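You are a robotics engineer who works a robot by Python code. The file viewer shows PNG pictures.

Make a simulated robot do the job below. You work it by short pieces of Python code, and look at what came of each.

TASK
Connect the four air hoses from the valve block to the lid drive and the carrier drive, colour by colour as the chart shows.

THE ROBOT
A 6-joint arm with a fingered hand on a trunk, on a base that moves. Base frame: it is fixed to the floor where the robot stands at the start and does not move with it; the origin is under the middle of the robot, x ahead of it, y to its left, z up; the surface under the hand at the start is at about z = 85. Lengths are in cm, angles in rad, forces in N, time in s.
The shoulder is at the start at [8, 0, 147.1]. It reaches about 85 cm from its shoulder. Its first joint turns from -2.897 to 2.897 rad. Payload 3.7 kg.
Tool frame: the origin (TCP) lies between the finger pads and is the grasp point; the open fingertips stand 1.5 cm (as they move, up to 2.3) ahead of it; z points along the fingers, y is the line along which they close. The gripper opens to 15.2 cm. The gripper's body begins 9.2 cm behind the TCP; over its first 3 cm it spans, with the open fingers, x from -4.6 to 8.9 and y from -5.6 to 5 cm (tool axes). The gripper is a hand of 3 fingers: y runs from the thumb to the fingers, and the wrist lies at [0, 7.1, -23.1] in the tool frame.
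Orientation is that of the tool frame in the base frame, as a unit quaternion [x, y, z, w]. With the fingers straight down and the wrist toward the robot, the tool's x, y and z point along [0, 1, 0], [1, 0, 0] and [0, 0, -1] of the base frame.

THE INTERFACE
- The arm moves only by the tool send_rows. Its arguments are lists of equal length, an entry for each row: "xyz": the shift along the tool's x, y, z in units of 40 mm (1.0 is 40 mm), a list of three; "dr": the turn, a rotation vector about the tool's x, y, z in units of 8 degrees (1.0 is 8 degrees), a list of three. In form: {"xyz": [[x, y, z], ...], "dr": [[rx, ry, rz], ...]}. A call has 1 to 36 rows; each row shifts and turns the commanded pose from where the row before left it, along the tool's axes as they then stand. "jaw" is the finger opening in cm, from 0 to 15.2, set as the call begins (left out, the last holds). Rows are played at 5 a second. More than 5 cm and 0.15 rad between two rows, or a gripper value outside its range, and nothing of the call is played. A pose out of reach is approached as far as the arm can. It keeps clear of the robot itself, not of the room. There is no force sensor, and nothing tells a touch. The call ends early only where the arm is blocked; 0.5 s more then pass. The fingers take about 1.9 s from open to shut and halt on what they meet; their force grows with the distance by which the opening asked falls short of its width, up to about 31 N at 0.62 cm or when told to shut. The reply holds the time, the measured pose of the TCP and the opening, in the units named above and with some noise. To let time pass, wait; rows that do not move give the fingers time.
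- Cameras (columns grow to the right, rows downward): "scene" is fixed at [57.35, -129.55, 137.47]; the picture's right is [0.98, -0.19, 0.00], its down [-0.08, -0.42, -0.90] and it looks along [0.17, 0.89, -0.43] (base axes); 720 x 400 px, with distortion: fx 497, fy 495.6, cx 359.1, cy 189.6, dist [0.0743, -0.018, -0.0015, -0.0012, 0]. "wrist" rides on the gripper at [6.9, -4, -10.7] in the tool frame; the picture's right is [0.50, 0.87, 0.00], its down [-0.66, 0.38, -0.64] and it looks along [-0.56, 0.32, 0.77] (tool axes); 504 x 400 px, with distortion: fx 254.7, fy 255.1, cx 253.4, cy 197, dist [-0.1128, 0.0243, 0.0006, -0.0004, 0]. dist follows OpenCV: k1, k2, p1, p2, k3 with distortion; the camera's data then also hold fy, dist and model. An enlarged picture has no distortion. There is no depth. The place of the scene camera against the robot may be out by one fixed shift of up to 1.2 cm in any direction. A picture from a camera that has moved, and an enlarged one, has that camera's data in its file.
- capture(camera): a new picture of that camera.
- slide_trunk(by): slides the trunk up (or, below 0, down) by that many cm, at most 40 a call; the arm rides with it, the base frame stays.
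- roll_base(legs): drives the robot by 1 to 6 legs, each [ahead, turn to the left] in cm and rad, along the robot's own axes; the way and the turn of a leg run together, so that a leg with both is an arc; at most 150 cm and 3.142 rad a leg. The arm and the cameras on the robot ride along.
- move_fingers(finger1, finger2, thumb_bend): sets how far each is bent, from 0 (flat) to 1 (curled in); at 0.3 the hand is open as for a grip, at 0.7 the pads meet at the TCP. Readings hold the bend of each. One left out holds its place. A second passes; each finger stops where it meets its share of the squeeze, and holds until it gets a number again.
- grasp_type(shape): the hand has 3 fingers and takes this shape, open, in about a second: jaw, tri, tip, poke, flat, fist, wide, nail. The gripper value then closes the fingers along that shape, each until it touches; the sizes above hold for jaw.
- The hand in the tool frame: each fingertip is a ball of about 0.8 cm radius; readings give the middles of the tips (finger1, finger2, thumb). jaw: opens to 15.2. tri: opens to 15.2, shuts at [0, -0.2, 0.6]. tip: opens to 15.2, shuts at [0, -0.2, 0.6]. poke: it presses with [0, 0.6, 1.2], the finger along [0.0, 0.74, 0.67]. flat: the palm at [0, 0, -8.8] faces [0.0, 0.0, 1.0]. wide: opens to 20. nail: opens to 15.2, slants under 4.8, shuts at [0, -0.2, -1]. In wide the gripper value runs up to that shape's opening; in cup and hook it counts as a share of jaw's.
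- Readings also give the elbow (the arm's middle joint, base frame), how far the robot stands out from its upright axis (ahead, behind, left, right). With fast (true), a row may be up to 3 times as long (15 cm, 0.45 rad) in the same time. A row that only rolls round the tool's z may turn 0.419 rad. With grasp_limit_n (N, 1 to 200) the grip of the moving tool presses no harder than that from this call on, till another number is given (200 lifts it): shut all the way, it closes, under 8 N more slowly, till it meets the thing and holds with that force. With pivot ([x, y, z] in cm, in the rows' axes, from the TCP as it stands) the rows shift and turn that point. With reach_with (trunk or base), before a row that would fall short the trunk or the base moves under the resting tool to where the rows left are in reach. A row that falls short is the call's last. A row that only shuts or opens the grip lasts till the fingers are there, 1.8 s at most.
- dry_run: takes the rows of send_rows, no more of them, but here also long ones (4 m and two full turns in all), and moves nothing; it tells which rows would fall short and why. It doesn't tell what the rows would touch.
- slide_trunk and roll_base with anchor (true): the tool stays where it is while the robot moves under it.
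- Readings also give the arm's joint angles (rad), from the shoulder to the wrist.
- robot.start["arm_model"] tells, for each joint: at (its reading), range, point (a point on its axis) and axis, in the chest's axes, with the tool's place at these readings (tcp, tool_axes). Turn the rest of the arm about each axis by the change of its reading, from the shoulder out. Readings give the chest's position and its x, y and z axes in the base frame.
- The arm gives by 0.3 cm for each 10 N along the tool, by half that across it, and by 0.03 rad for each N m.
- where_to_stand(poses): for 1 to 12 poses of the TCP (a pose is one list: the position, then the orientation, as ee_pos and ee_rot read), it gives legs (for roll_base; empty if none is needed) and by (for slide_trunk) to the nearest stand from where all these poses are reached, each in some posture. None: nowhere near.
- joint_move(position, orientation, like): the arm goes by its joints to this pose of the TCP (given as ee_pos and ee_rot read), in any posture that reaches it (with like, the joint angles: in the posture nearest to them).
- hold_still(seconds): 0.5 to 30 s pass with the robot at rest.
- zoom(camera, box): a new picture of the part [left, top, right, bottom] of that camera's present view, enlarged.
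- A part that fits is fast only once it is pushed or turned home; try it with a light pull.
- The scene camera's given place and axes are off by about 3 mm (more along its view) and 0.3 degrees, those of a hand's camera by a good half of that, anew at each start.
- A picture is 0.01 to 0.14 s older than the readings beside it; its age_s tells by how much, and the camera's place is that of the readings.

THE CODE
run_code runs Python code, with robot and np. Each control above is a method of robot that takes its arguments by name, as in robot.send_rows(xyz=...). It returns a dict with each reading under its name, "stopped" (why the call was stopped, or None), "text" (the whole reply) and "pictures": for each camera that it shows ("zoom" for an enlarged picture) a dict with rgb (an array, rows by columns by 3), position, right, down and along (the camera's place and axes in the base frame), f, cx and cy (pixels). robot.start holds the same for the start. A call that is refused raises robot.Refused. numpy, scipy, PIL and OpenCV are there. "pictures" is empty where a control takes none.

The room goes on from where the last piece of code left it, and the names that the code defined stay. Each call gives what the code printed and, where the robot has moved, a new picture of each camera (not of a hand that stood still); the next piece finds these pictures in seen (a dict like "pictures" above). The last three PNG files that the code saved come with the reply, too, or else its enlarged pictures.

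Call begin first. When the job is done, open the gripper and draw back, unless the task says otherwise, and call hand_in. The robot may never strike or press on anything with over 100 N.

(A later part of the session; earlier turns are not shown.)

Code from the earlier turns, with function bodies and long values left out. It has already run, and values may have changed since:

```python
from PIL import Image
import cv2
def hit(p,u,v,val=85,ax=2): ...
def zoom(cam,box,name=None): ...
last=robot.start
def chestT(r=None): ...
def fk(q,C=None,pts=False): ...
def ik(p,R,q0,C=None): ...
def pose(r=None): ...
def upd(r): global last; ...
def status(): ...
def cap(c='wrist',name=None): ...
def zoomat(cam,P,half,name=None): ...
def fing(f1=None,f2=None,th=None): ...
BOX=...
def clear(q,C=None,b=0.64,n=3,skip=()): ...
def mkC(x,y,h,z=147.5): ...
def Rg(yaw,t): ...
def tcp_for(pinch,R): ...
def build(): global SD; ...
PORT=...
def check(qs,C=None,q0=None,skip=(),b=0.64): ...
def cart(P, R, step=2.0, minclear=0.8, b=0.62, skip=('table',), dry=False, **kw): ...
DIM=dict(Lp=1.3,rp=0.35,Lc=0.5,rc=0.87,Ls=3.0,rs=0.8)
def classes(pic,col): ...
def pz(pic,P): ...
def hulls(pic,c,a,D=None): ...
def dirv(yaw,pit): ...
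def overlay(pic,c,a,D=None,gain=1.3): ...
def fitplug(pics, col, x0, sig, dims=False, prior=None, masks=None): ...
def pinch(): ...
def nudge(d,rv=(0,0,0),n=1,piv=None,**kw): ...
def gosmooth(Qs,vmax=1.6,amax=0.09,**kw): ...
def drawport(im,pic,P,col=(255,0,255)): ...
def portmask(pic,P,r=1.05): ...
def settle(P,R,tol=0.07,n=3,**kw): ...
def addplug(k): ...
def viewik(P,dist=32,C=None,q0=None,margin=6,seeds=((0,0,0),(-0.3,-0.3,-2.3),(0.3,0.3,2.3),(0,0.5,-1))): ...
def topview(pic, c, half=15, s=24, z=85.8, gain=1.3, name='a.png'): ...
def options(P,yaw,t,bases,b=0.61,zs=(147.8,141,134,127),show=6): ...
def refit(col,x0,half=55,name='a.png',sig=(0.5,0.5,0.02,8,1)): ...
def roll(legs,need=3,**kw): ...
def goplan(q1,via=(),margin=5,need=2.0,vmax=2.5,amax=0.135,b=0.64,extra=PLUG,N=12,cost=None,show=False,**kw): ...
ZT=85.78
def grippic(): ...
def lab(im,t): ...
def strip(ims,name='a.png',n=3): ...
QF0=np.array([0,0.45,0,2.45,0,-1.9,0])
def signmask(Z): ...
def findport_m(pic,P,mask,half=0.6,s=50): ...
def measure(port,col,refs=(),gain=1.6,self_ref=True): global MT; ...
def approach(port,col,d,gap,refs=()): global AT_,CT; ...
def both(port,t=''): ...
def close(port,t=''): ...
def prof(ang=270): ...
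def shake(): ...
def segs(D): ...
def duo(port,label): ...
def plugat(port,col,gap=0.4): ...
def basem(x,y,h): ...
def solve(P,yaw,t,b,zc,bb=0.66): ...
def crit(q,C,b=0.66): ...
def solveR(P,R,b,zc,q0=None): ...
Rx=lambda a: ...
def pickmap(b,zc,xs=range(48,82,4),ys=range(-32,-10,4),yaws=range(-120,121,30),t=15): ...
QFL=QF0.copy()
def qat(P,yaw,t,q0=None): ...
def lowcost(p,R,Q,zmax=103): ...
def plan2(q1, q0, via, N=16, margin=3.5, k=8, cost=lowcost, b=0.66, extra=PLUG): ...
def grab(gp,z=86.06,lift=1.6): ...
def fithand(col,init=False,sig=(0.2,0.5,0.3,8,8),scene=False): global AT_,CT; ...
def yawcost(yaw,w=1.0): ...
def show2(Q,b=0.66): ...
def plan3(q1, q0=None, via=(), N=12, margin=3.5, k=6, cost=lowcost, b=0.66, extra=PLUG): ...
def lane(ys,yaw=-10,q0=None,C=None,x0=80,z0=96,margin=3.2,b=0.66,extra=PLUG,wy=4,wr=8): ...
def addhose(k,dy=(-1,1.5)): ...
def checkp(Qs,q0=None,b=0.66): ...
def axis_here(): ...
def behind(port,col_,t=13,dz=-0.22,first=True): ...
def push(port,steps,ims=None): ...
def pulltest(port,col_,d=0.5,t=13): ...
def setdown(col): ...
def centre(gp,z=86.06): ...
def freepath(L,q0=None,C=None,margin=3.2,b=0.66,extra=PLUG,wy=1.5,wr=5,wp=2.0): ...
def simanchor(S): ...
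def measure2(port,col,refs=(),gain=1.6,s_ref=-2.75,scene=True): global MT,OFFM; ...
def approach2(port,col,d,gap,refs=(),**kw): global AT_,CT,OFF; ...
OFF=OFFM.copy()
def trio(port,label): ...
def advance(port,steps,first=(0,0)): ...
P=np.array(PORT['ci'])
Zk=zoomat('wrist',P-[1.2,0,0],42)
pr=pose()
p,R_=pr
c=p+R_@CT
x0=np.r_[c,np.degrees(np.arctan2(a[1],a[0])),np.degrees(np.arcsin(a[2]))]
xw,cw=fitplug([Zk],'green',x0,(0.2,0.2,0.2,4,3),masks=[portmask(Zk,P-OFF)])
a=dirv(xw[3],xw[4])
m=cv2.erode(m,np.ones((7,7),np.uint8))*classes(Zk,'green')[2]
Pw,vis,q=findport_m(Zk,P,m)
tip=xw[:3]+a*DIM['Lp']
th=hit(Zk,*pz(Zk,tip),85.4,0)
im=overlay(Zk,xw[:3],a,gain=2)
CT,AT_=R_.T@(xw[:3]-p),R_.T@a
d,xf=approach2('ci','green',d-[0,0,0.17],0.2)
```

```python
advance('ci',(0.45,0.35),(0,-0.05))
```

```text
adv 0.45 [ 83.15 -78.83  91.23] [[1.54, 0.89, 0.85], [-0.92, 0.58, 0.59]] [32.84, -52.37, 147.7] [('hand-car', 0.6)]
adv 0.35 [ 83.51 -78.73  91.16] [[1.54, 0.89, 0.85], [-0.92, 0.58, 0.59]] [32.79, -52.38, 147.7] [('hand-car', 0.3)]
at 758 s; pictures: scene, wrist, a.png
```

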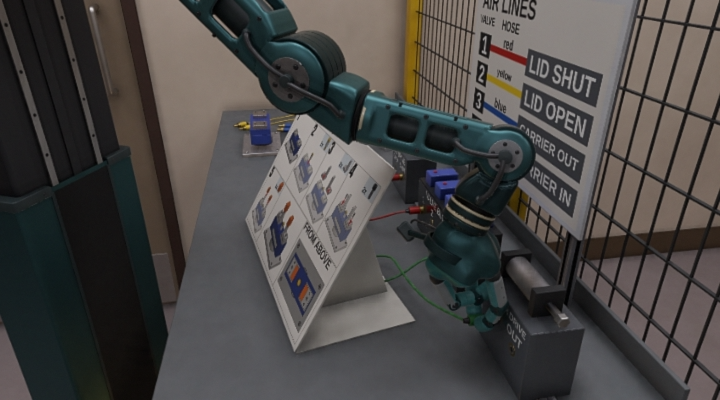

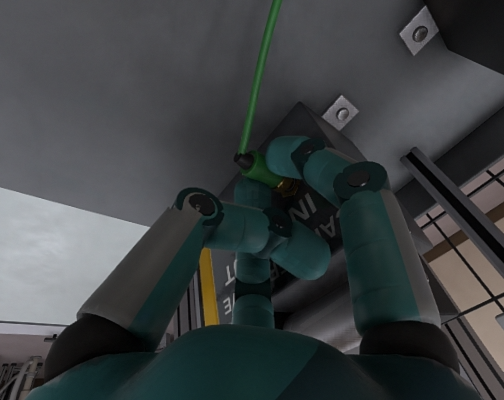

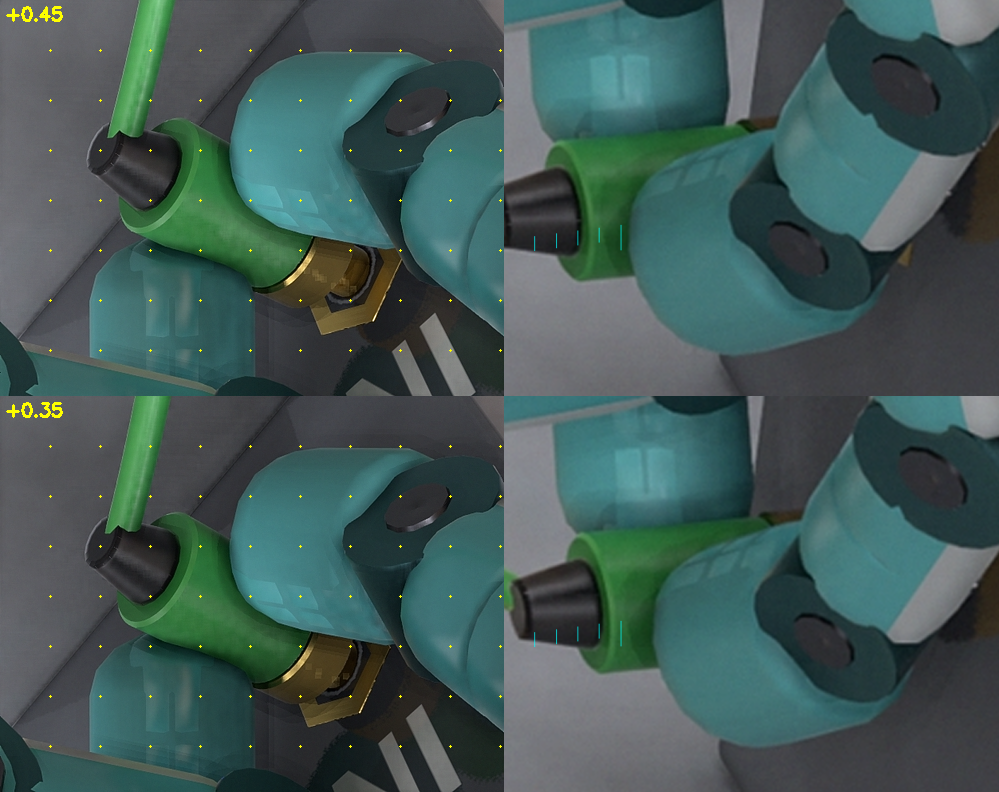

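```python
nudge((-0.3,0,0),n=2);pp,R_=pose();COL=pp+R_@np.array([0.04,2.15,1.5]);print('collar',COL,last['chest position'])
fing(0.635,0.665,None);nudge((-0.6,0,0.1),n=2);fing(0.625,0.63,None);i1=trio('ci','free')
SK=('table','plugci')
cart((82.3,COL[1],93.2),Rg(3,13),step=0.7,b=0.63,skip=SK,minclear=0.4)
i2=trio('ci','up');strip([i1,i2],n=1)
xp,im=plugat('ci','green');Image.fromarray(im).save('b.png')
for t in (6,9,12):qat((80.2,COL[1],90.4),0,t);qat((82.9,COL[1],90.4),0,t)
```

```text
collar [ 84.86 -78.49  90.54] [32.89, -52.38, 147.77]
[0.63, 0.67, 1.0] [[1.76, 0.98, 0.73], [-1.23, 0.65, 0.65], [-0.03, 2.95, -4.01]] 3.97
[0.62, 0.63, 1.0] [[2.09, 1.13, 0.6], [-1.91, 1.07, 0.58], [-0.03, 2.95, -4.01]] 3.91
cart: worst ('hand-car', 0.9) ikerr 0.0 q [ 0.03  0.61  0.    0.94 -0.25 -1.95 -0.58]
  pinch [ 82.3  -78.48  93.2 ] ang err [0.01 0.   0.06]
plug [ 84.78 -78.61  90.64  -0.39   2.28] 235 rear [ 82.03 -78.59  90.53]
q [ 0.02  0.69  0.    0.66 -0.27 -1.88 -0.49] err 0.0 [('arm-sign', 2.0), ('hand-car', 3.3), ('hand-sign', 3.9)]
q [-0.    0.89  0.    0.24 -0.25 -1.65 -0.41] err 0.47 [('hand-car', 0.9), ('hand-carc', 2.6), ('arm-sign', 5.3)]
q [ 0.03  0.62  0.    0.8  -0.26 -1.9  -0.51] err 0.0 [('arm-sign', 1.2), ('hand-car', 3.5), ('hand-sign', 3.6)]
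q [ 0.01  0.8   0.    0.45 -0.24 -1.73 -0.44] err 0.0 [('hand-car', 0.8), ('hand-carc', 2.6), ('arm-sign', 3.7)]
q [ 0.05  0.57  0.    0.9  -0.24 -1.9  -0.53] err 0.0 [('arm-sign', 0.9), ('hand-sign', 3.3), ('hand-car', 3.7)]
q [ 0.02  0.7   0.    0.66 -0.22 -1.79 -0.48] err 0.0 [('hand-car', 1.0), ('arm-sign', 2.2), ('hand-carc', 2.8)]
at 763 s; pictures: scene, wrist, a.png, b.png
```

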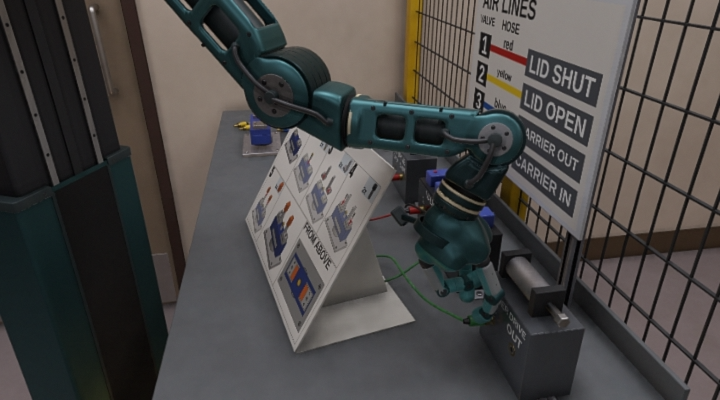

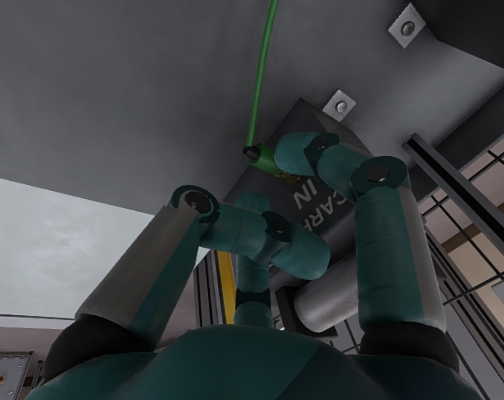

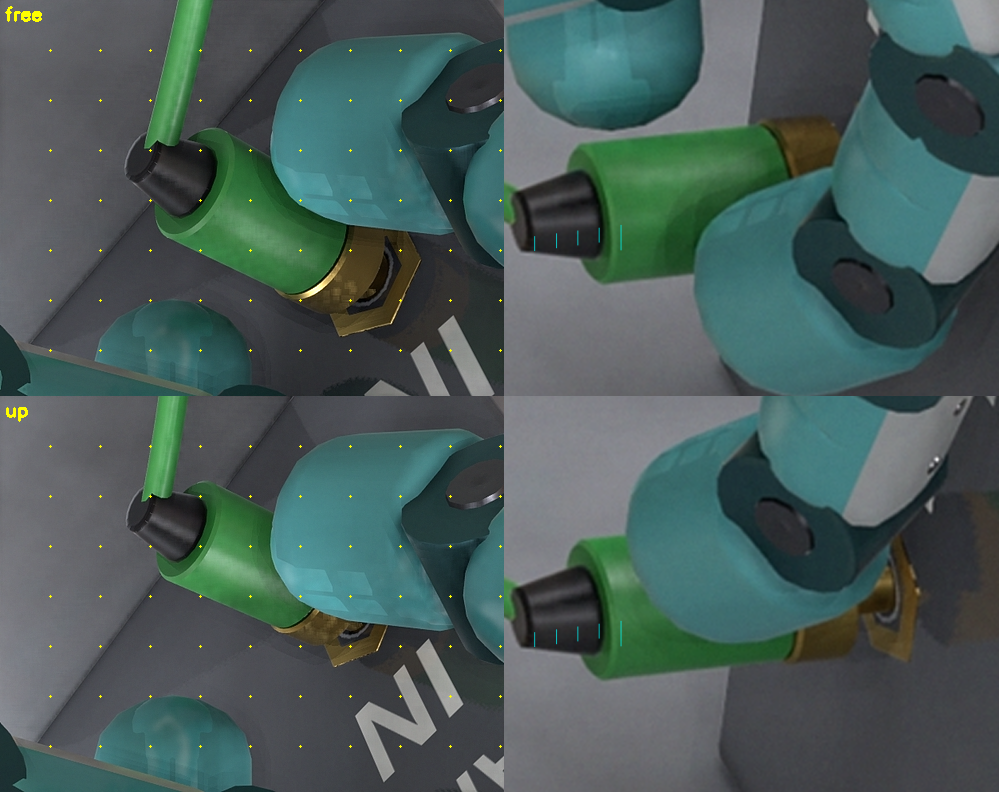

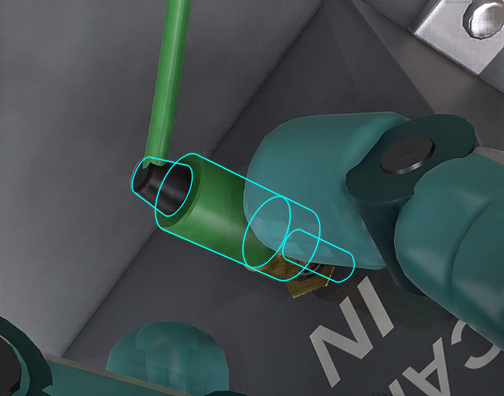

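```python
yb=-78.55
cart((81.2,yb,92.5),Rg(0,12),step=0.7,b=0.63,skip=SK,minclear=0.6)
fing(0.70,0.70,None)
cart((80.3,yb,91.9),Rg(0,9),step=0.7,b=0.7,skip=SK,minclear=0.6)
cart((80.3,yb,90.35),Rg(0,8),step=0.6,b=0.7,skip=SK,minclear=0.6);i1=trio('ci','down')
cart((81.0,yb,90.35),Rg(0,11),step=0.4,b=0.7,skip=SK,minclear=0.6);settle((81.0,yb,90.35),Rg(0,11),0.1,2);i2=trio('ci','near');strip([i1,i2],n=1);print(last['chest position'])
```

```text
cart: worst ('hand-car', 2.1) ikerr 0.0 q [ 0.04  0.59  0.    0.95 -0.24 -1.96 -0.54]
  pinch [ 81.09 -78.65  92.38] ang err [ 0.01  0.01 -0.08]
[0.69, 0.7, 1.0] [[0.83, 0.49, 0.68], [-0.72, 0.49, 0.65], [-0.04, 2.88, -4.21]] 3.97
cart: worst ('arm-sign', 1.9) ikerr 0.0 q [ 0.03  0.61  0.    0.88 -0.27 -1.97 -0.53]
  pinch [ 80.28 -78.41  91.94] ang err [-0.04 -0.08  0.48]
cart: worst ('arm-sign', 1.5) ikerr 0.0 q [ 0.03  0.65  0.    0.74 -0.26 -1.89 -0.5 ]
  pinch [ 80.43 -78.68  90.31] ang err [ 0.17 -0.05 -0.15]
cart: worst ('arm-sign', 1.2) ikerr 0.0 q [ 0.04  0.62  0.    0.81 -0.24 -1.87 -0.51]
  pinch [ 80.88 -78.42  90.41] ang err [ 0.01  0.04 -0.08]
  settled [ 81.01 -78.49  90.39]
[33.06, -52.34, 147.83]
at 768 s; pictures: scene, wrist, a.png
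```

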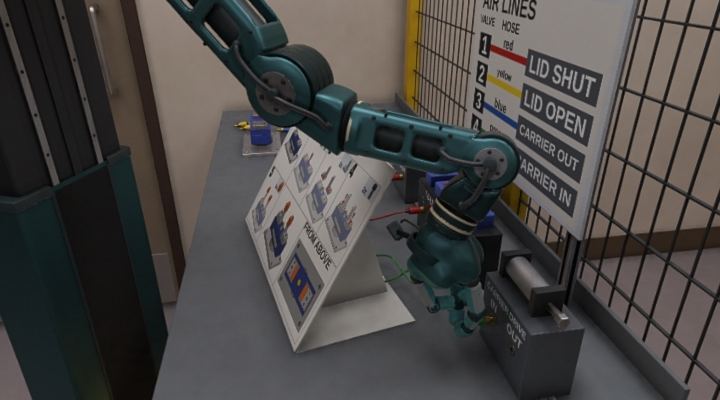

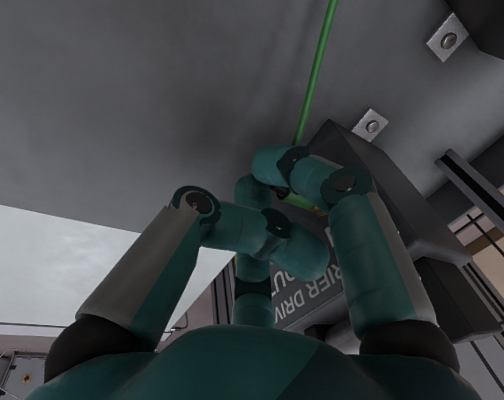

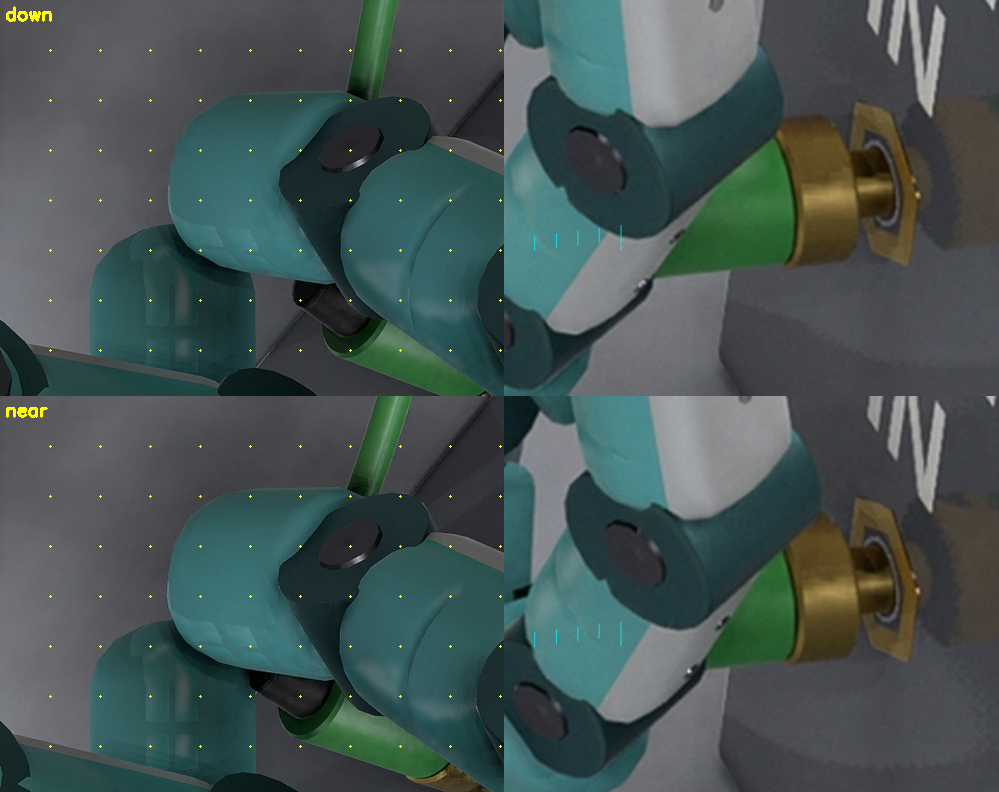

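```python
fing(0.715,0.715,None);push('ci',(1.0,0.45,0.4));
```

```text
[0.7, 0.7, 1.0] [[0.68, 0.41, 0.42], [-0.74, 0.33, 0.45], [-0.02, 2.93, -4.13]] 3.8
push 1.0 [ 81.46 -78.61  90.26] [[0.53, 0.3, 0.49], [-0.66, 0.42, 0.54]] [32.76, -52.42, 147.65] j4 0.723
push 0.45 [ 81.66 -78.51  90.19] [[0.61, 0.27, 0.48], [-0.59, 0.41, 0.44]] [32.7, -52.34, 147.76] j4 0.682
push 0.4 [ 82.12 -78.61  90.29] [[0.58, 0.28, 0.51], [-0.59, 0.41, 0.44]] [32.65, -52.36, 147.76] j4 0.634
at 772 s; pictures: scene, wrist, a.png
```

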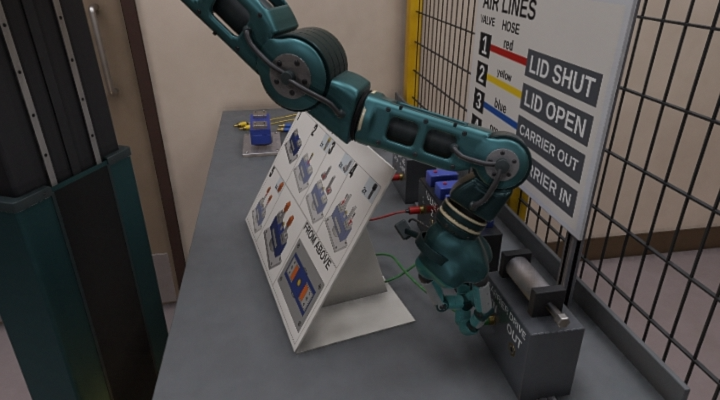

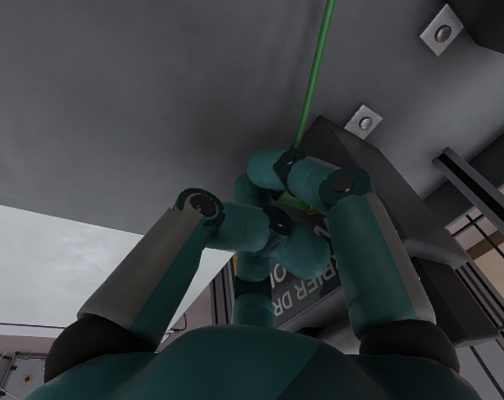

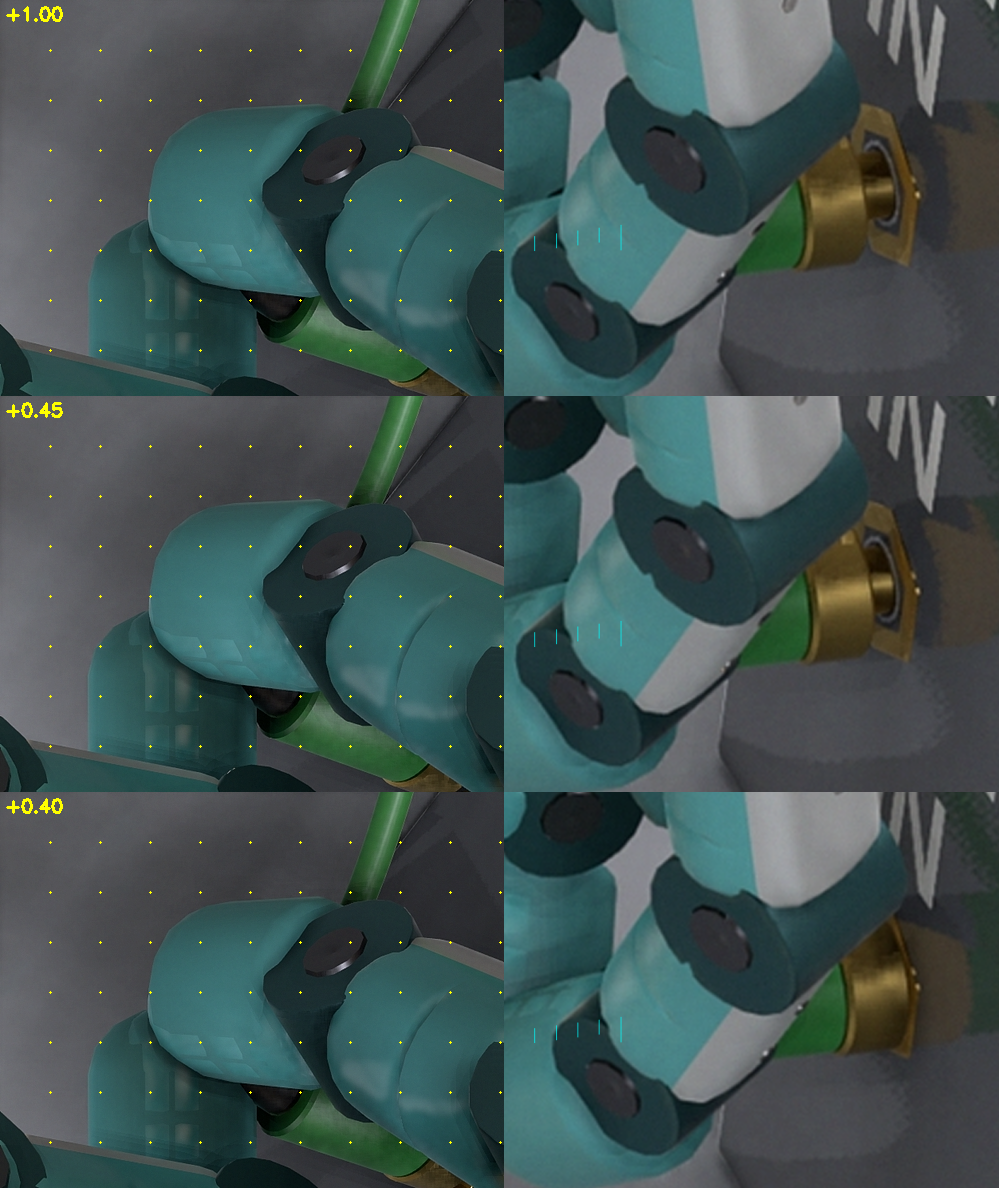

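```python
nudge((-1.5,0,0),n=3);print(pinch())
cart((81.3,yb,92.6),Rg(0,12),step=0.7,b=0.7,skip=SK,minclear=0.6)
fing(0.635,0.635,None)
cart((83.0,yb,92.6),Rg(0,13),step=0.7,b=0.635,skip=SK,minclear=0.5)
def pull2(port,x,y,z,t=13):
    sk=('table','plug'+port,'hose'+port)
    cart((x,y,z),Rg(0,t),step=0.6,b=0.635,skip=sk,minclear=0.3)
    nudge((0,0,0),grasp_limit_n=7);fing(0.68,0.68,None);c0=np.array(last['chest position']);p0=pinch()
    nudge((-0.45,0,0),n=3);print('pull: pinch moved',pinch()-p0,'chest',np.array(last['chest position'])-c0);im=trio(port,'pull')
    fing(0.635,0.635,None);nudge((0,0,0.5),n=1,grasp_limit_n=200);return im
i1=pull2('ci',83.15,yb,90.65)
cart((82.2,yb,93.3),Rg(0,14),step=0.7,b=0.635,skip=SK,minclear=0.5);fing(0.66,0.66,None)
strip([i1,trio('ci','clear')],n=1);addplug('ci');build()
```

```text
[ 81.34 -78.5   90.35]
cart: worst ('arm-sign', 1.4) ikerr 0.0 q [ 0.04  0.58  0.    0.96 -0.24 -1.97 -0.54]
  pinch [ 81.24 -78.47  92.68] ang err [ 0.26 -0.06 -0.14]
[0.63, 0.63, 1.0] [[1.92, 1.15, 0.61], [-1.89, 1.05, 0.62], [0.07, 2.9, -4.05]] 3.88
cart: worst ('hand-car', 0.9) ikerr 0.0 q [ 0.03  0.63  0.    0.87 -0.23 -1.92 -0.51]
  pinch [ 82.96 -78.71  92.47] ang err [-0.06 -0.01  0.56]
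cart: worst ('hand-car', 0.8) ikerr 0.0 q [ 0.02  0.67  0.    0.72 -0.22 -1.81 -0.49]
  pinch [ 83.11 -78.69  90.78] ang err [-0.01  0.15  0.08]
[0.65, 0.65, 1.0] [[1.38, 0.77, 0.64], [-1.53, 0.8, 0.78], [0.03, 2.85, -4.16]] 3.87
pull: pinch moved [-0.42  0.11  0.09] chest [-0.05  0.01 -0.07]
[0.63, 0.62, 1.0] [[1.84, 1.09, 0.71], [-1.94, 1.07, 0.88], [0.03, 2.85, -4.16]] 3.95
cart: worst ('hand-car', 1.3) ikerr 0.0 q [ 0.04  0.58  0.    0.99 -0.23 -1.97 -0.54]
  pinch [ 82.05 -78.37  93.38] ang err [-0.1  -0.35 -0.5 ]
[0.66, 0.66, 1.0] [[1.29, 0.83, 0.61], [-1.42, 0.81, 0.6], [0.0, 2.95, -4.04]] 3.77
at 784 s; pictures: scene, wrist, a.png
```

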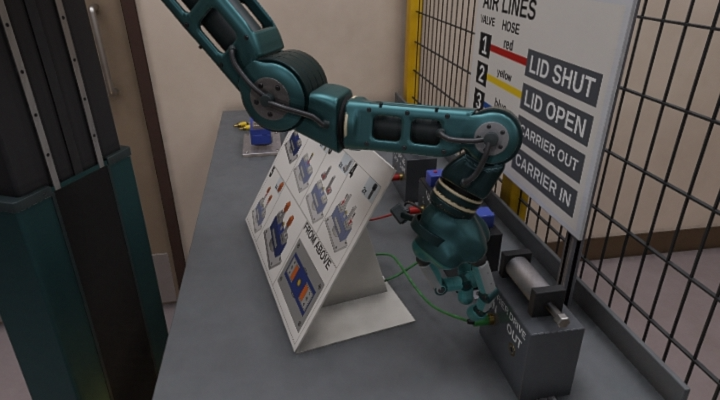

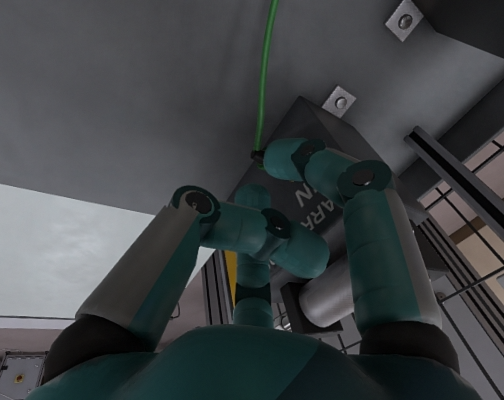

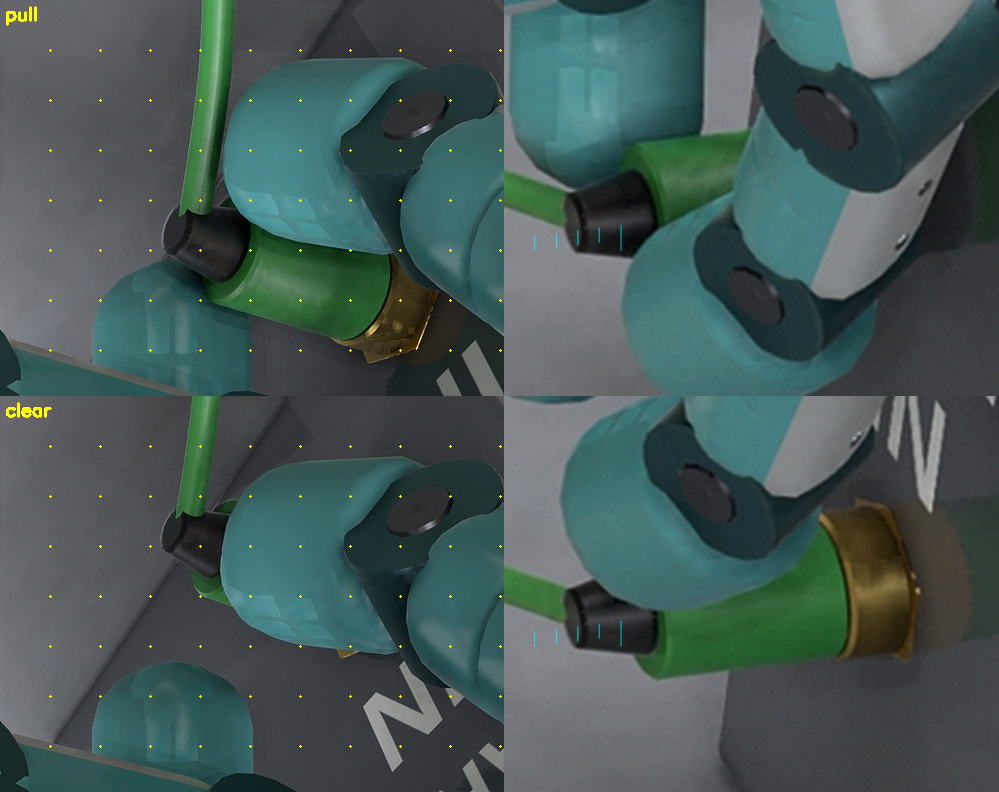

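```python
BOX['post']=((96,101),(-79,-74),(85,133));build()
qf=QF0.copy();qf[0]=0.15
Q=plan2(qf,None,(np.array([0.3,0.6,0,1.2,-0.2,-1.95,-0.4]),),N=14,margin=4,cost=None,extra=None);show2(Q);check(Q[1:],b=0.66,skip=('table',))
```

```text
[ 0.03  0.58  0.    0.99 -0.23 -1.98 -0.55] [ 82.1 -78.4  93.3] yaw/pitch 0 -1 roll -0.0 [('hand-plugci', 1.1), ('hand-car', 1.9)]
[ 0.07  0.56  0.    1.07 -0.3  -1.97 -0.39] [ 81.1 -83.6  94.6] yaw/pitch -10 1 roll -0.16 [('hand-car', 2.8), ('arm-sign', 3.1)]
[ 0.1   0.54  0.    1.16 -0.33 -1.98 -0.33] [ 80.7 -86.5  96.4] yaw/pitch -15 4 roll -0.23 [('hand-car', 3.3), ('arm-sign', 4.1)]
[ 0.12  0.52  0.    1.26 -0.34 -1.98 -0.29] [ 81.1 -88.5  98.8] yaw/pitch -18 9 roll -0.26 [('hand-car', 3.7), ('hand-carc', 4.2)]
[ 0.13  0.51  0.    1.36 -0.34 -1.98 -0.25] [ 81.6 -90.3 101.6] yaw/pitch -20 15 roll -0.29 [('hand-carc', 4.0), ('hand-car', 5.3)]
[ 0.14  0.51  0.    1.46 -0.32 -1.98 -0.22] [ 82.7 -91.1 104.6] yaw/pitch -21 21 roll -0.28 [('hand-carc', 4.5), ('hand-sign', 6.1)]
[ 0.14  0.5   0.    1.56 -0.29 -1.97 -0.2 ] [ 84.1 -91.5 107.9] yaw/pitch -22 27 roll -0.27 [('hand-sign', 6.5), ('hand-carc', 6.5)]
[ 0.14  0.49  0.    1.66 -0.26 -1.96 -0.18] [ 85.2 -91.7 111.3] yaw/pitch -22 33 roll -0.25 [('hand-sign', 7.2), ('arm-sign', 8.4)]
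[ 0.14  0.49  0.    1.76 -0.23 -1.95 -0.16] [ 86.  -91.6 114.9] yaw/pitch -23 40 roll -0.22 [('hand-sign', 8.3), ('arm-sign', 9.1)]
[ 0.14  0.48  0.    1.86 -0.19 -1.94 -0.13] [ 86.5 -91.4 118.5] yaw/pitch -23 46 roll -0.19 [('hand-sign', 9.6), ('arm-sign', 9.8)]
[ 0.14  0.48  0.    1.95 -0.16 -1.93 -0.11] [ 86.7 -90.9 122.2] yaw/pitch -24 52 roll -0.16 [('arm-sign', 10.6), ('hand-post', 11.0)]
[ 0.15  0.47  0.    2.05 -0.13 -1.93 -0.09] [ 86.5 -90.3 125.9] yaw/pitch -24 58 roll -0.12 [('hand-post', 10.9), ('arm-sign', 11.3)]
[ 0.15  0.47  0.    2.15 -0.1  -1.92 -0.07] [ 86.1 -89.4 129.6] yaw/pitch -25 64 roll -0.09 [('hand-post', 11.1), ('arm-sign', 11.9)]
[ 0.15  0.46  0.    2.25 -0.06 -1.91 -0.04] [ 85.3 -88.3 133.1] yaw/pitch -27 70 roll -0.06 [('hand-post', 11.4), ('arm-sign', 12.0)]
[ 0.15  0.46  0.    2.35 -0.03 -1.91 -0.02] [ 84.3 -87.  136.6] yaw/pitch -29 76 roll -0.03 [('arm-sign', 12.0), ('hand-post', 12.3)]
[ 0.15  0.45  0.    2.45  0.   -1.9   0.  ] [ 82.9 -85.4 139.9] yaw/pitch -35 82 roll -0.0 [('arm-sign', 12.1), ('hand-post', 14.1)]
min clear [('hand-plugci', 1.2), ('hand-car', 2.1), ('arm-sign', 2.5), ('hand-sign', 3.4), ('hand-carc', 3.8)]
at 784 s; pictures: none, as the robot has not moved
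```

```python
gosmooth(Q[1:],vmax=2.2,amax=0.12)
check([QFL],b=0.66);gosmooth([QFL],vmax=4.5,amax=0.14)
zoom('scene',[350,170,560,350],'a.png');
```

```text
31 rows
p [ 82.4  -85.1  138.99] z [ 0.81 -0.57  0.13] x [0.57 0.82 0.01] open 3.78 q [ 0.15  0.44  0.    2.46 -0.01 -1.89  0.01] base [32.99, -52.6, -0.457] chest z 147.69
min clear [('hand-board', 7.2), ('arm-sign', 7.4), ('hand-post', 8.8), ('hand-fence', 13.1), ('arm-board', 19.6)]
19 rows
p [ 85.17 -31.52 139.32] z [0.87 0.47 0.12] x [-0.48  0.88  0.01] open 3.78 q [-0.95  0.45  0.    2.46  0.01 -1.92  0.01] base [32.99, -52.6, -0.457] chest z 147.69
at 795 s; pictures: scene, wrist, a.png
```

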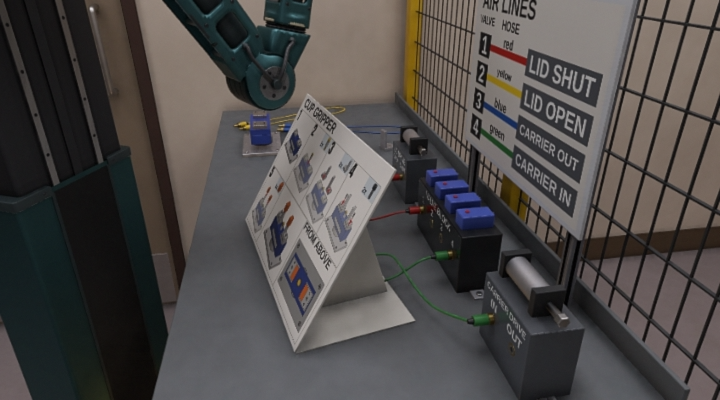

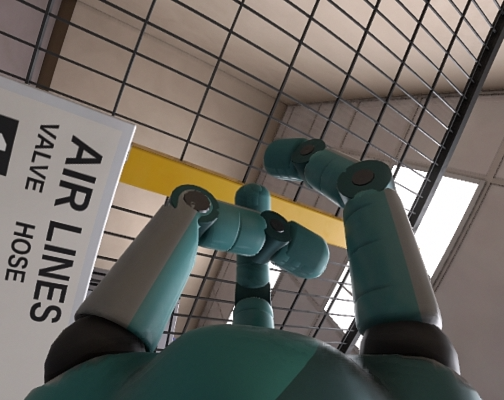

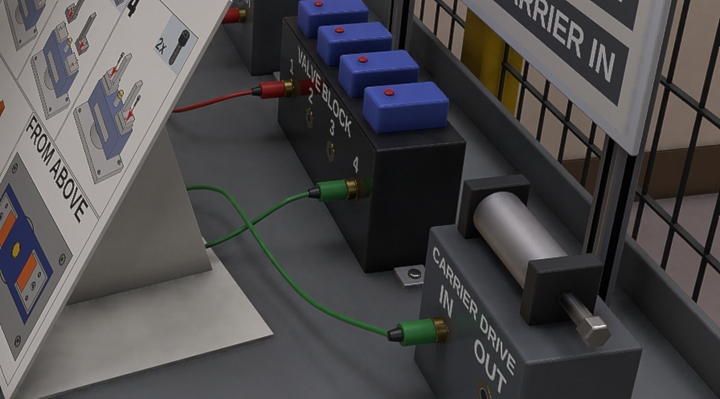

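```python
L=[[-14.5,0.0],[0.0,-np.pi/2+0.457],[-52.0,0.0]];roll(L)
gosmooth([QF0],vmax=4.5,amax=0.14)
roll([[0.0,-last['robot x, y, heading'][2]],[8.0,0.0]])
qv=viewik((70,27,85),42)
```

```text
end 20.0 5.8 -1.571 arm ('arm-sign', 9.8) column-table 5.0 base 6.4
p [ 61.69 -30.72 139.35] z [ 0.81 -0.57  0.13] x [ 0.58  0.82 -0.  ] open 3.76 q [-0.95  0.45  0.    2.46  0.01 -1.91  0.  ] base [19.51, 6.69, -1.569] chest z 147.74
17 rows
p [ 19.93 -52.93 139.05] z [ 0.01 -0.99  0.13] x [ 1.    0.01 -0.  ] open 3.72 q [ 0.    0.45  0.    2.45  0.   -1.9  -0.01] base [19.51, 6.65, -1.569] chest z 147.67
end 27.5 6.6 -0.0 arm ('arm-fix', 16.0) column-table 5.8 base 13.2
p [ 87.29   6.42 138.98] z [0.99 0.   0.13] x [-0.  1. -0.] open 3.78 q [ 0.    0.45  0.    2.45  0.   -1.9  -0.01] base [27.88, 6.72, -0.004] chest z 147.61
0.5 [-0.24  0.18  0.    2.39  0.91 -1.97  2.2 ] cam [ 69.  27. 127.] [('arm-fix', 13.2), ('hand-fix', 16.4)]
0.5 [-0.24  0.18  0.    2.39  0.91 -1.97  2.2 ] cam [ 69.  27. 127.] [('arm-fix', 13.2), ('hand-fix', 16.4)]
0.7 [-0.92  0.54  0.    1.77 -0.98 -1.97 -2.55] cam [ 70.  27. 127.] [('arm-wall', 10.0), ('hand-wall', 13.5)]
at 811 s; pictures: scene, wrist
```

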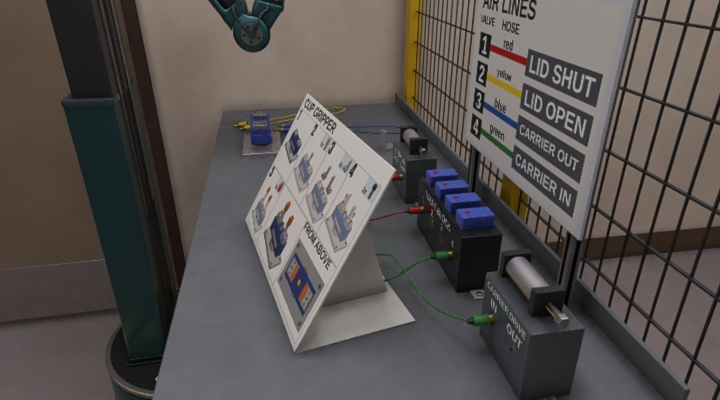

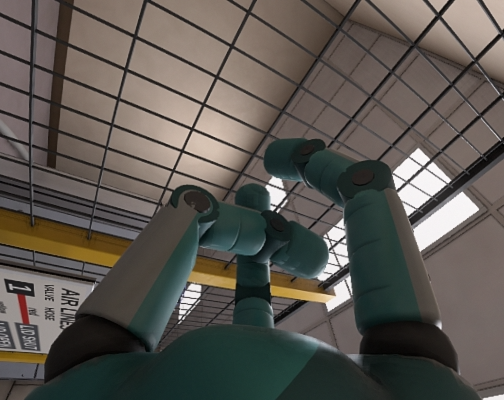

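```python
qv=np.array([-0.92,0.54,0,1.77,-0.98,-1.97,-2.55])
goplan(qv,b=0.3,extra=None,need=4,vmax=3.5);fing(0.2,0.2,0.2)
WL=cap('wrist');topview(WL,(72,27),32,14,z=85.4)
```

```text
min clear [('arm-wall', 9.9), ('hand-wall', 11.4), ('hand-fence', 13.7), ('arm-fix', 16.0), ('hand-fix', 17.0)]
30 rows
p [ 69.13  31.57 114.25] z [ 0.05 -0.29 -0.96] x [-0.34 -0.91  0.26] open 3.77 q [-0.92  0.54  0.    1.77 -0.98 -1.97 -2.55] base [27.86, 6.72, -0.004] chest z 147.6
[0.31, 0.31, 0.58] [[7.16, 4.17, 0.58], [-7.24, 4.17, 0.53], [-0.07, -5.66, 1.39]] 10.78
at 818 s; pictures: scene, wrist, a.png
```

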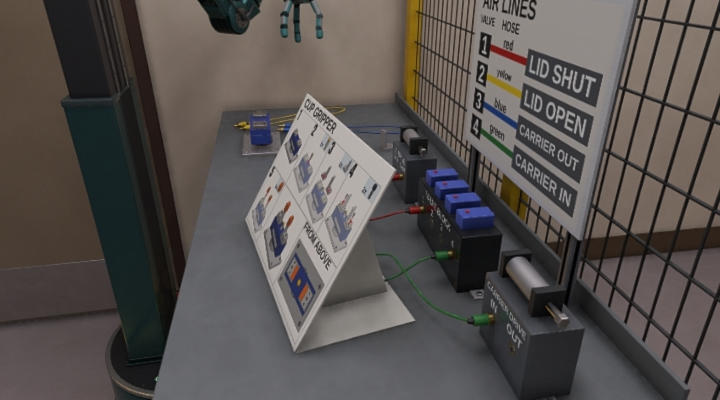

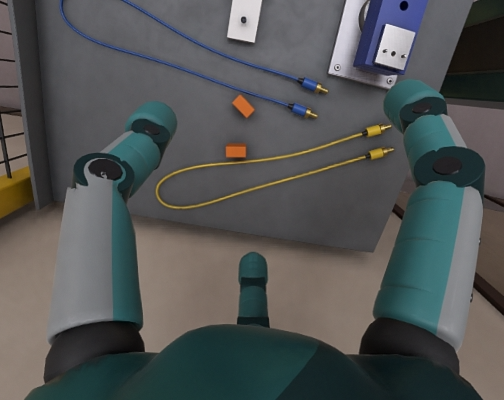

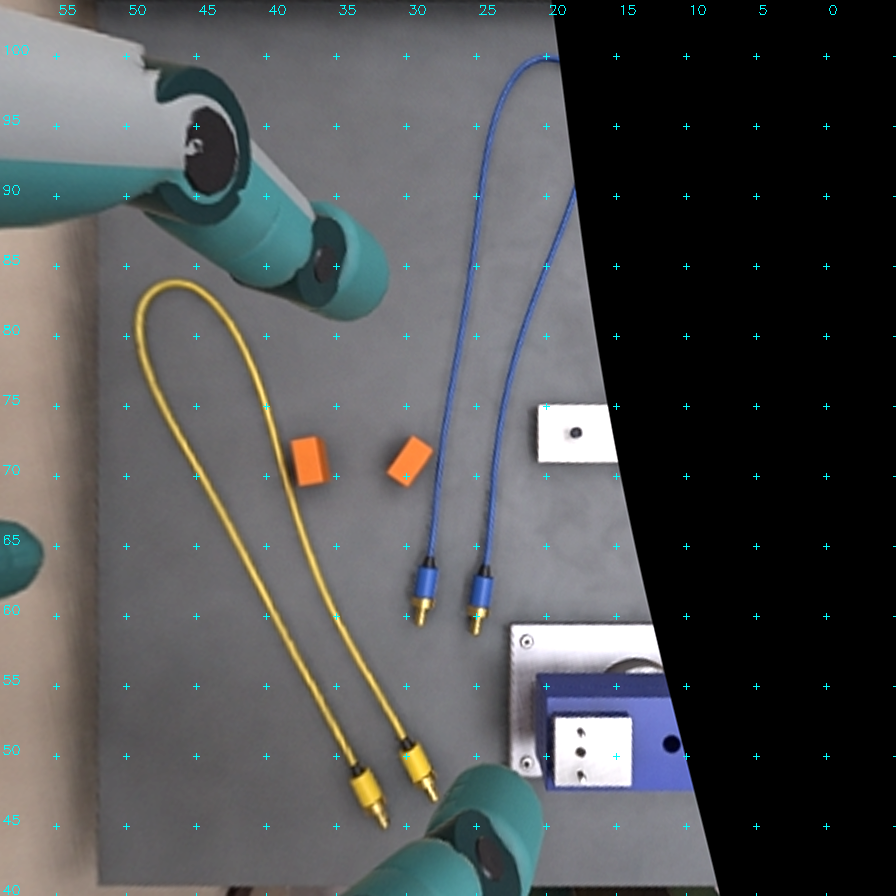

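```python
xb2=refit('blue',np.r_[60.8,28.8,ZT,173,0],22,'a.png');xb1=refit('blue',np.r_[60.1,24.9,ZT,173,0],22,'b.png')
BOX['fix']=((50,57),(7,21.5),(85,97));BOX['pad1']=((69,73),(28,31.5),(85,87.5));BOX['pad2']=((69.3,73),(35.5,38.5),(85,87.5));build()
gp=xb2[:3]-1.75*dirv(xb2[3],0)
for by in (12,15,18):
    print(by,basem(21.5,by,-np.pi/2));options((gp[0],gp[1],86),xb2[3]+5,15,[(21.5,by,-np.pi/2)],b=0.625,zs=(147.7,144,140))
C=mkC(21.5,15,-np.pi/2,147.7)
for r_,z_,t in ((50,199,125),(50,199,135),(52,196,120),(50,170,100),(42,170,110),(42,170,120)):
    P_=(21.2+r_*np.cos(0.7),7+r_*np.sin(0.7),z_);R=Rg(40,t);q,e=ik(tcp_for(P_,R),R,[-2.27,1.8,0,1.3,0,-1.8,0],C);print(r_,z_,t,q,round(e,2),fk(q,C,True)[1][3].round(0))
```

```text
plug [ 60.77  28.9   85.83 171.03   0.54] 202
plug [ 60.13  24.96  85.83 171.31   0.71] 206
12 3.5
   (21.5, 12, -1.5707963267948966, 144) [-2.11  0.64  0.    0.75 -0.28 -1.04 -2.44] 0.35 [('hand-pad1', 1.2), ('hand-fixp', 3.0)]
   (21.5, 12, -1.5707963267948966, 140) [-2.11  0.59  0.    0.99 -0.26 -1.23 -2.49] 0.51 [('hand-pad1', 1.2), ('hand-fixp', 3.0)]
15 3.5
   (21.5, 15, -1.5707963267948966, 144) [-2.05  0.56  0.    0.89 -0.25 -1.09 -2.52] 0.49 [('hand-pad1', 1.2), ('hand-fixp', 3.0)]
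   (21.5, 15, -1.5707963267948966, 140) [-2.05  0.53  0.    1.09 -0.23 -1.26 -2.56] 0.44 [('hand-pad1', 1.2), ('hand-fixp', 3.0)]
   (21.5, 15, -1.5707963267948966, 147.7) [-2.05  0.64  0.    0.59 -0.29 -0.88 -2.44] 0.19 [('hand-pad1', 1.2), ('hand-fixp', 3.0)]
18 3.5
   (21.5, 18, -1.5707963267948966, 147.7) [-1.99  0.56  0.    0.75 -0.25 -0.93 -2.54] 0.35 [('hand-pad1', 1.2), ('hand-fixp', 3.0)]
   (21.5, 18, -1.5707963267948966, 144) [-1.99  0.5   0.    0.99 -0.22 -1.12 -2.59] 0.41 [('hand-pad1', 1.2), ('hand-fixp', 3.0)]
   (21.5, 18, -1.5707963267948966, 140) [-1.99  0.49  0.    1.18 -0.21 -1.28 -2.63] 0.37 [('hand-pad1', 1.2), ('hand-fixp', 3.0)]
50 199 125 [-2.27  1.97  0.    1.42 -0.   -1.91 -0.  ] 0.0 [ 44.  26. 164.]
50 199 135 [-2.27  1.85  0.    1.54 -0.   -1.73 -0.  ] 0.0 [ 46.  28. 160.]
52 196 120 [-2.27  1.94  0.    1.42 -0.   -1.96 -0.  ] 0.0 [ 45.  27. 163.]
50 170 100 [-2.28  1.14  0.    2.25 -0.01 -2.01 -0.  ] 7.63 [ 46.  28. 137.]
42 170 110 [-2.29  1.01  0.    2.56 -0.03 -2.01 -0.01] 7.96 [ 44.  27. 133.]
42 170 120 [-2.28  1.04  0.    2.57 -0.01 -2.01 -0.  ] 4.87 [ 45.  27. 133.]
at 818 s; pictures: a.png, b.png
```

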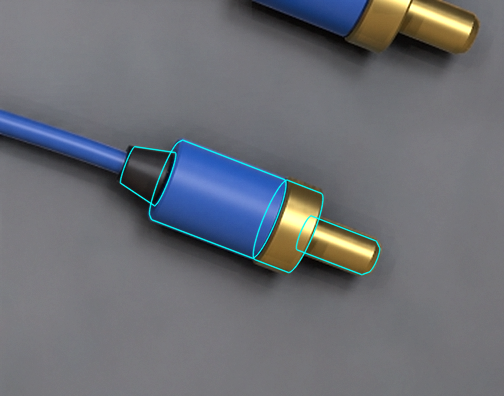

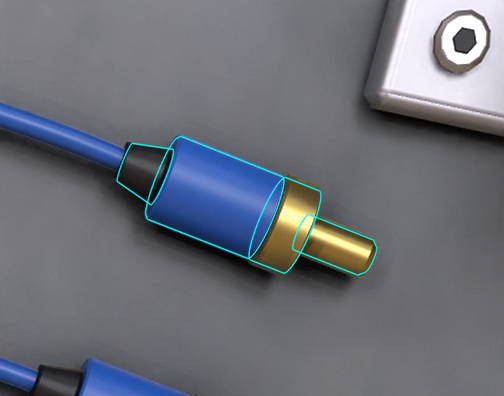

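```python
fing(0.6,0.6,1.0);fing(0.625,0.625,1.0)
def simlegs_anchor(legs,b=0.66):
    p,R=pose();x,y,h=last['robot x, y, heading'];z=last['chest position'][2];q=np.array(last['joint angles']);worst=('',99);emax=0;bm=99;Qs=[]
    for a,t in legs:
        n=int(max(2,abs(a)/2,abs(t)/0.1))
        for i in range(n):
            h+=t/n/2;x+=a/n*np.cos(h);y+=a/n*np.sin(h);h+=t/n/2;q[0]+=t/n
            C=mkC(x,y,h,z);q,e=ik(p,R,q,C);emax=max(emax,e);c=clear(q,C,b,1)[0];bm=min(bm,basem(x,y,h));Qs.append(q.copy())
            if c[1]<worst[1]:worst=c
    Qs=np.array(Qs);print('end',round(x,1),round(y,1),round(h,3),worst,'ikerr',round(emax,2),'base',round(bm,1),'\n qmin',Qs.min(0),'\n qmax',Qs.max(0));return emax<0.1 and worst[1]>1 and bm>2
L=[[-6.4,0.0],[0.0,-np.pi/2+0.004],[-11.3,0.0]];print(simlegs_anchor(L))
```

```text
[0.6, 0.6, 1.0] [[2.41, 1.42, 0.56], [-2.35, 1.38, 0.62], [0.01, 2.65, -3.42]] 3.38
[0.62, 0.62, 0.99] [[2.14, 1.15, 0.56], [-2.15, 1.24, 0.61], [0.09, 3.0, -4.01]] 3.85
end 21.5 18.0 -1.571 ('arm-wall', 9.6) ikerr 0.0 base 3.5 
 qmin [-2.37  0.58  0.    0.7  -0.95 -1.93 -2.54] 
 qmax [-0.81  1.06  0.    1.7  -0.81 -1.55 -2.17]
True
at 821 s; pictures: scene, wrist
```

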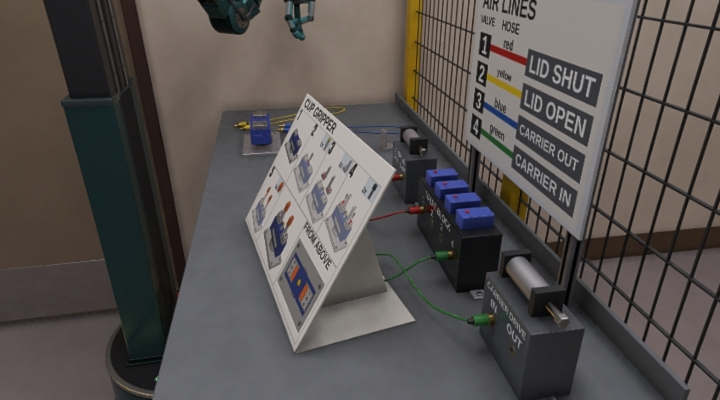

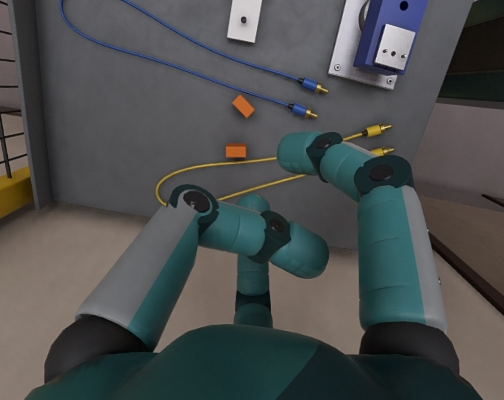

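```python
p0=pinch();upd(robot.roll_base(legs=L,anchor=True));status();print(pinch()-p0,last['stopped'])
qh=qat((gp[0],gp[1],90),xb2[3]+4,15,q0=[-2,0.5,0,0.9,-0.25,-1,-2.5])
Q=freepath([((63,28.3,93),175),((66,27.5,100),170),((70,26.5,108),150),((73,25.5,117),115),((75,25,127),70)],q0=qh,wy=3,wr=2,margin=4);show2(Q)
C=chestT();sh=C[:3,:3]@[8,0,0]+C[:3,3];print(sh)
def hang(az,r,z,t,q0=None):
    P_=(sh[0]+r*np.cos(np.radians(az)),sh[1]+r*np.sin(np.radians(az)),z);R=Rg(az,t);h=last['robot x, y, heading'][2]
    q,e=ik(tcp_for(P_,R),R,[h-np.radians(az),1.2,0,1.8,0,-1.8,0] if q0 is None else q0,chestT());print(np.round(P_,1),t,q,round(e,2));return q
H=[hang(16,55,140,82),hang(16,55,155,100),hang(17,53,170,115),hang(17,51,185,125),hang(18,49,199,133),hang(38,49,199,133)]
```

```text
p [ 69.07  31.62 114.41] z [ 0.06 -0.29 -0.96] x [-0.33 -0.91  0.25] open 3.81 q [-2.15  0.97  0.    0.89 -0.86 -1.63 -2.23] base [20.88, 6.51, -1.314] chest z 147.78
[-0.09  0.06  0.15] None
q [-1.96  0.68  0.    0.67 -0.33 -1.05 -2.28] err 0.0 [('hand-pad1', 5.0), ('hand-fix', 5.3), ('hand-fixp', 5.5)]
[-1.95  0.73  0.    0.7  -0.3  -1.17 -2.34] [63.  28.3 93. ] yaw/pitch 175 3 roll 0.03 [('hand-fix', 5.9), ('hand-pad1', 7.1)]
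[-1.89  0.82  0.    0.77 -0.26 -1.37 -2.38] [ 66.   27.5 100. ] yaw/pitch 170 6 roll 0.04 [('hand-fix', 9.5), ('hand-hold', 10.8)]
[-1.81  0.94  0.    0.83 -0.28 -1.61 -2.19] [ 70.   26.5 108. ] yaw/pitch 152 6 roll 0.02 [('hand-fix', 16.2), ('hand-hold', 17.5)]
[-1.76  1.07  0.    0.9  -0.37 -1.96 -1.77] [ 73.   25.5 117. ] yaw/pitch 118 6 roll 0.04 [('hand-fix', 24.3), ('hand-fence', 25.6)]
[-1.42  1.21  0.    0.5   0.59 -1.98 -1.41] [ 75.  25. 127.] yaw/pitch 78 54 roll 0.28 [('arm-fence', 19.2), ('hand-fence', 22.1)]
[ 23.58  -1.07 147.78]
[ 76.4  14.1 140. ] 82 [-1.59  0.58  0.    2.28  0.   -2.01  0.  ] 2.9
[ 76.4  14.1 155. ] 100 [-1.59  0.85  0.    2.3   0.   -2.01  0.  ] 2.16
[ 74.3  14.4 170. ] 115 [-1.61  1.17  0.    2.22  0.   -2.01  0.  ] 1.52
[ 72.3  13.8 185. ] 125 [-1.61  1.55  0.    1.95  0.   -2.01  0.  ] 0.25
[ 70.2  14.1 199. ] 133 [-1.63  1.87  0.    1.56  0.   -1.81  0.  ] 0.0
[ 62.2  29.1 199. ] 133 [-1.98  1.87  0.    1.56 -0.   -1.81  0.  ] 0.0
at 834 s; pictures: scene, wrist
```

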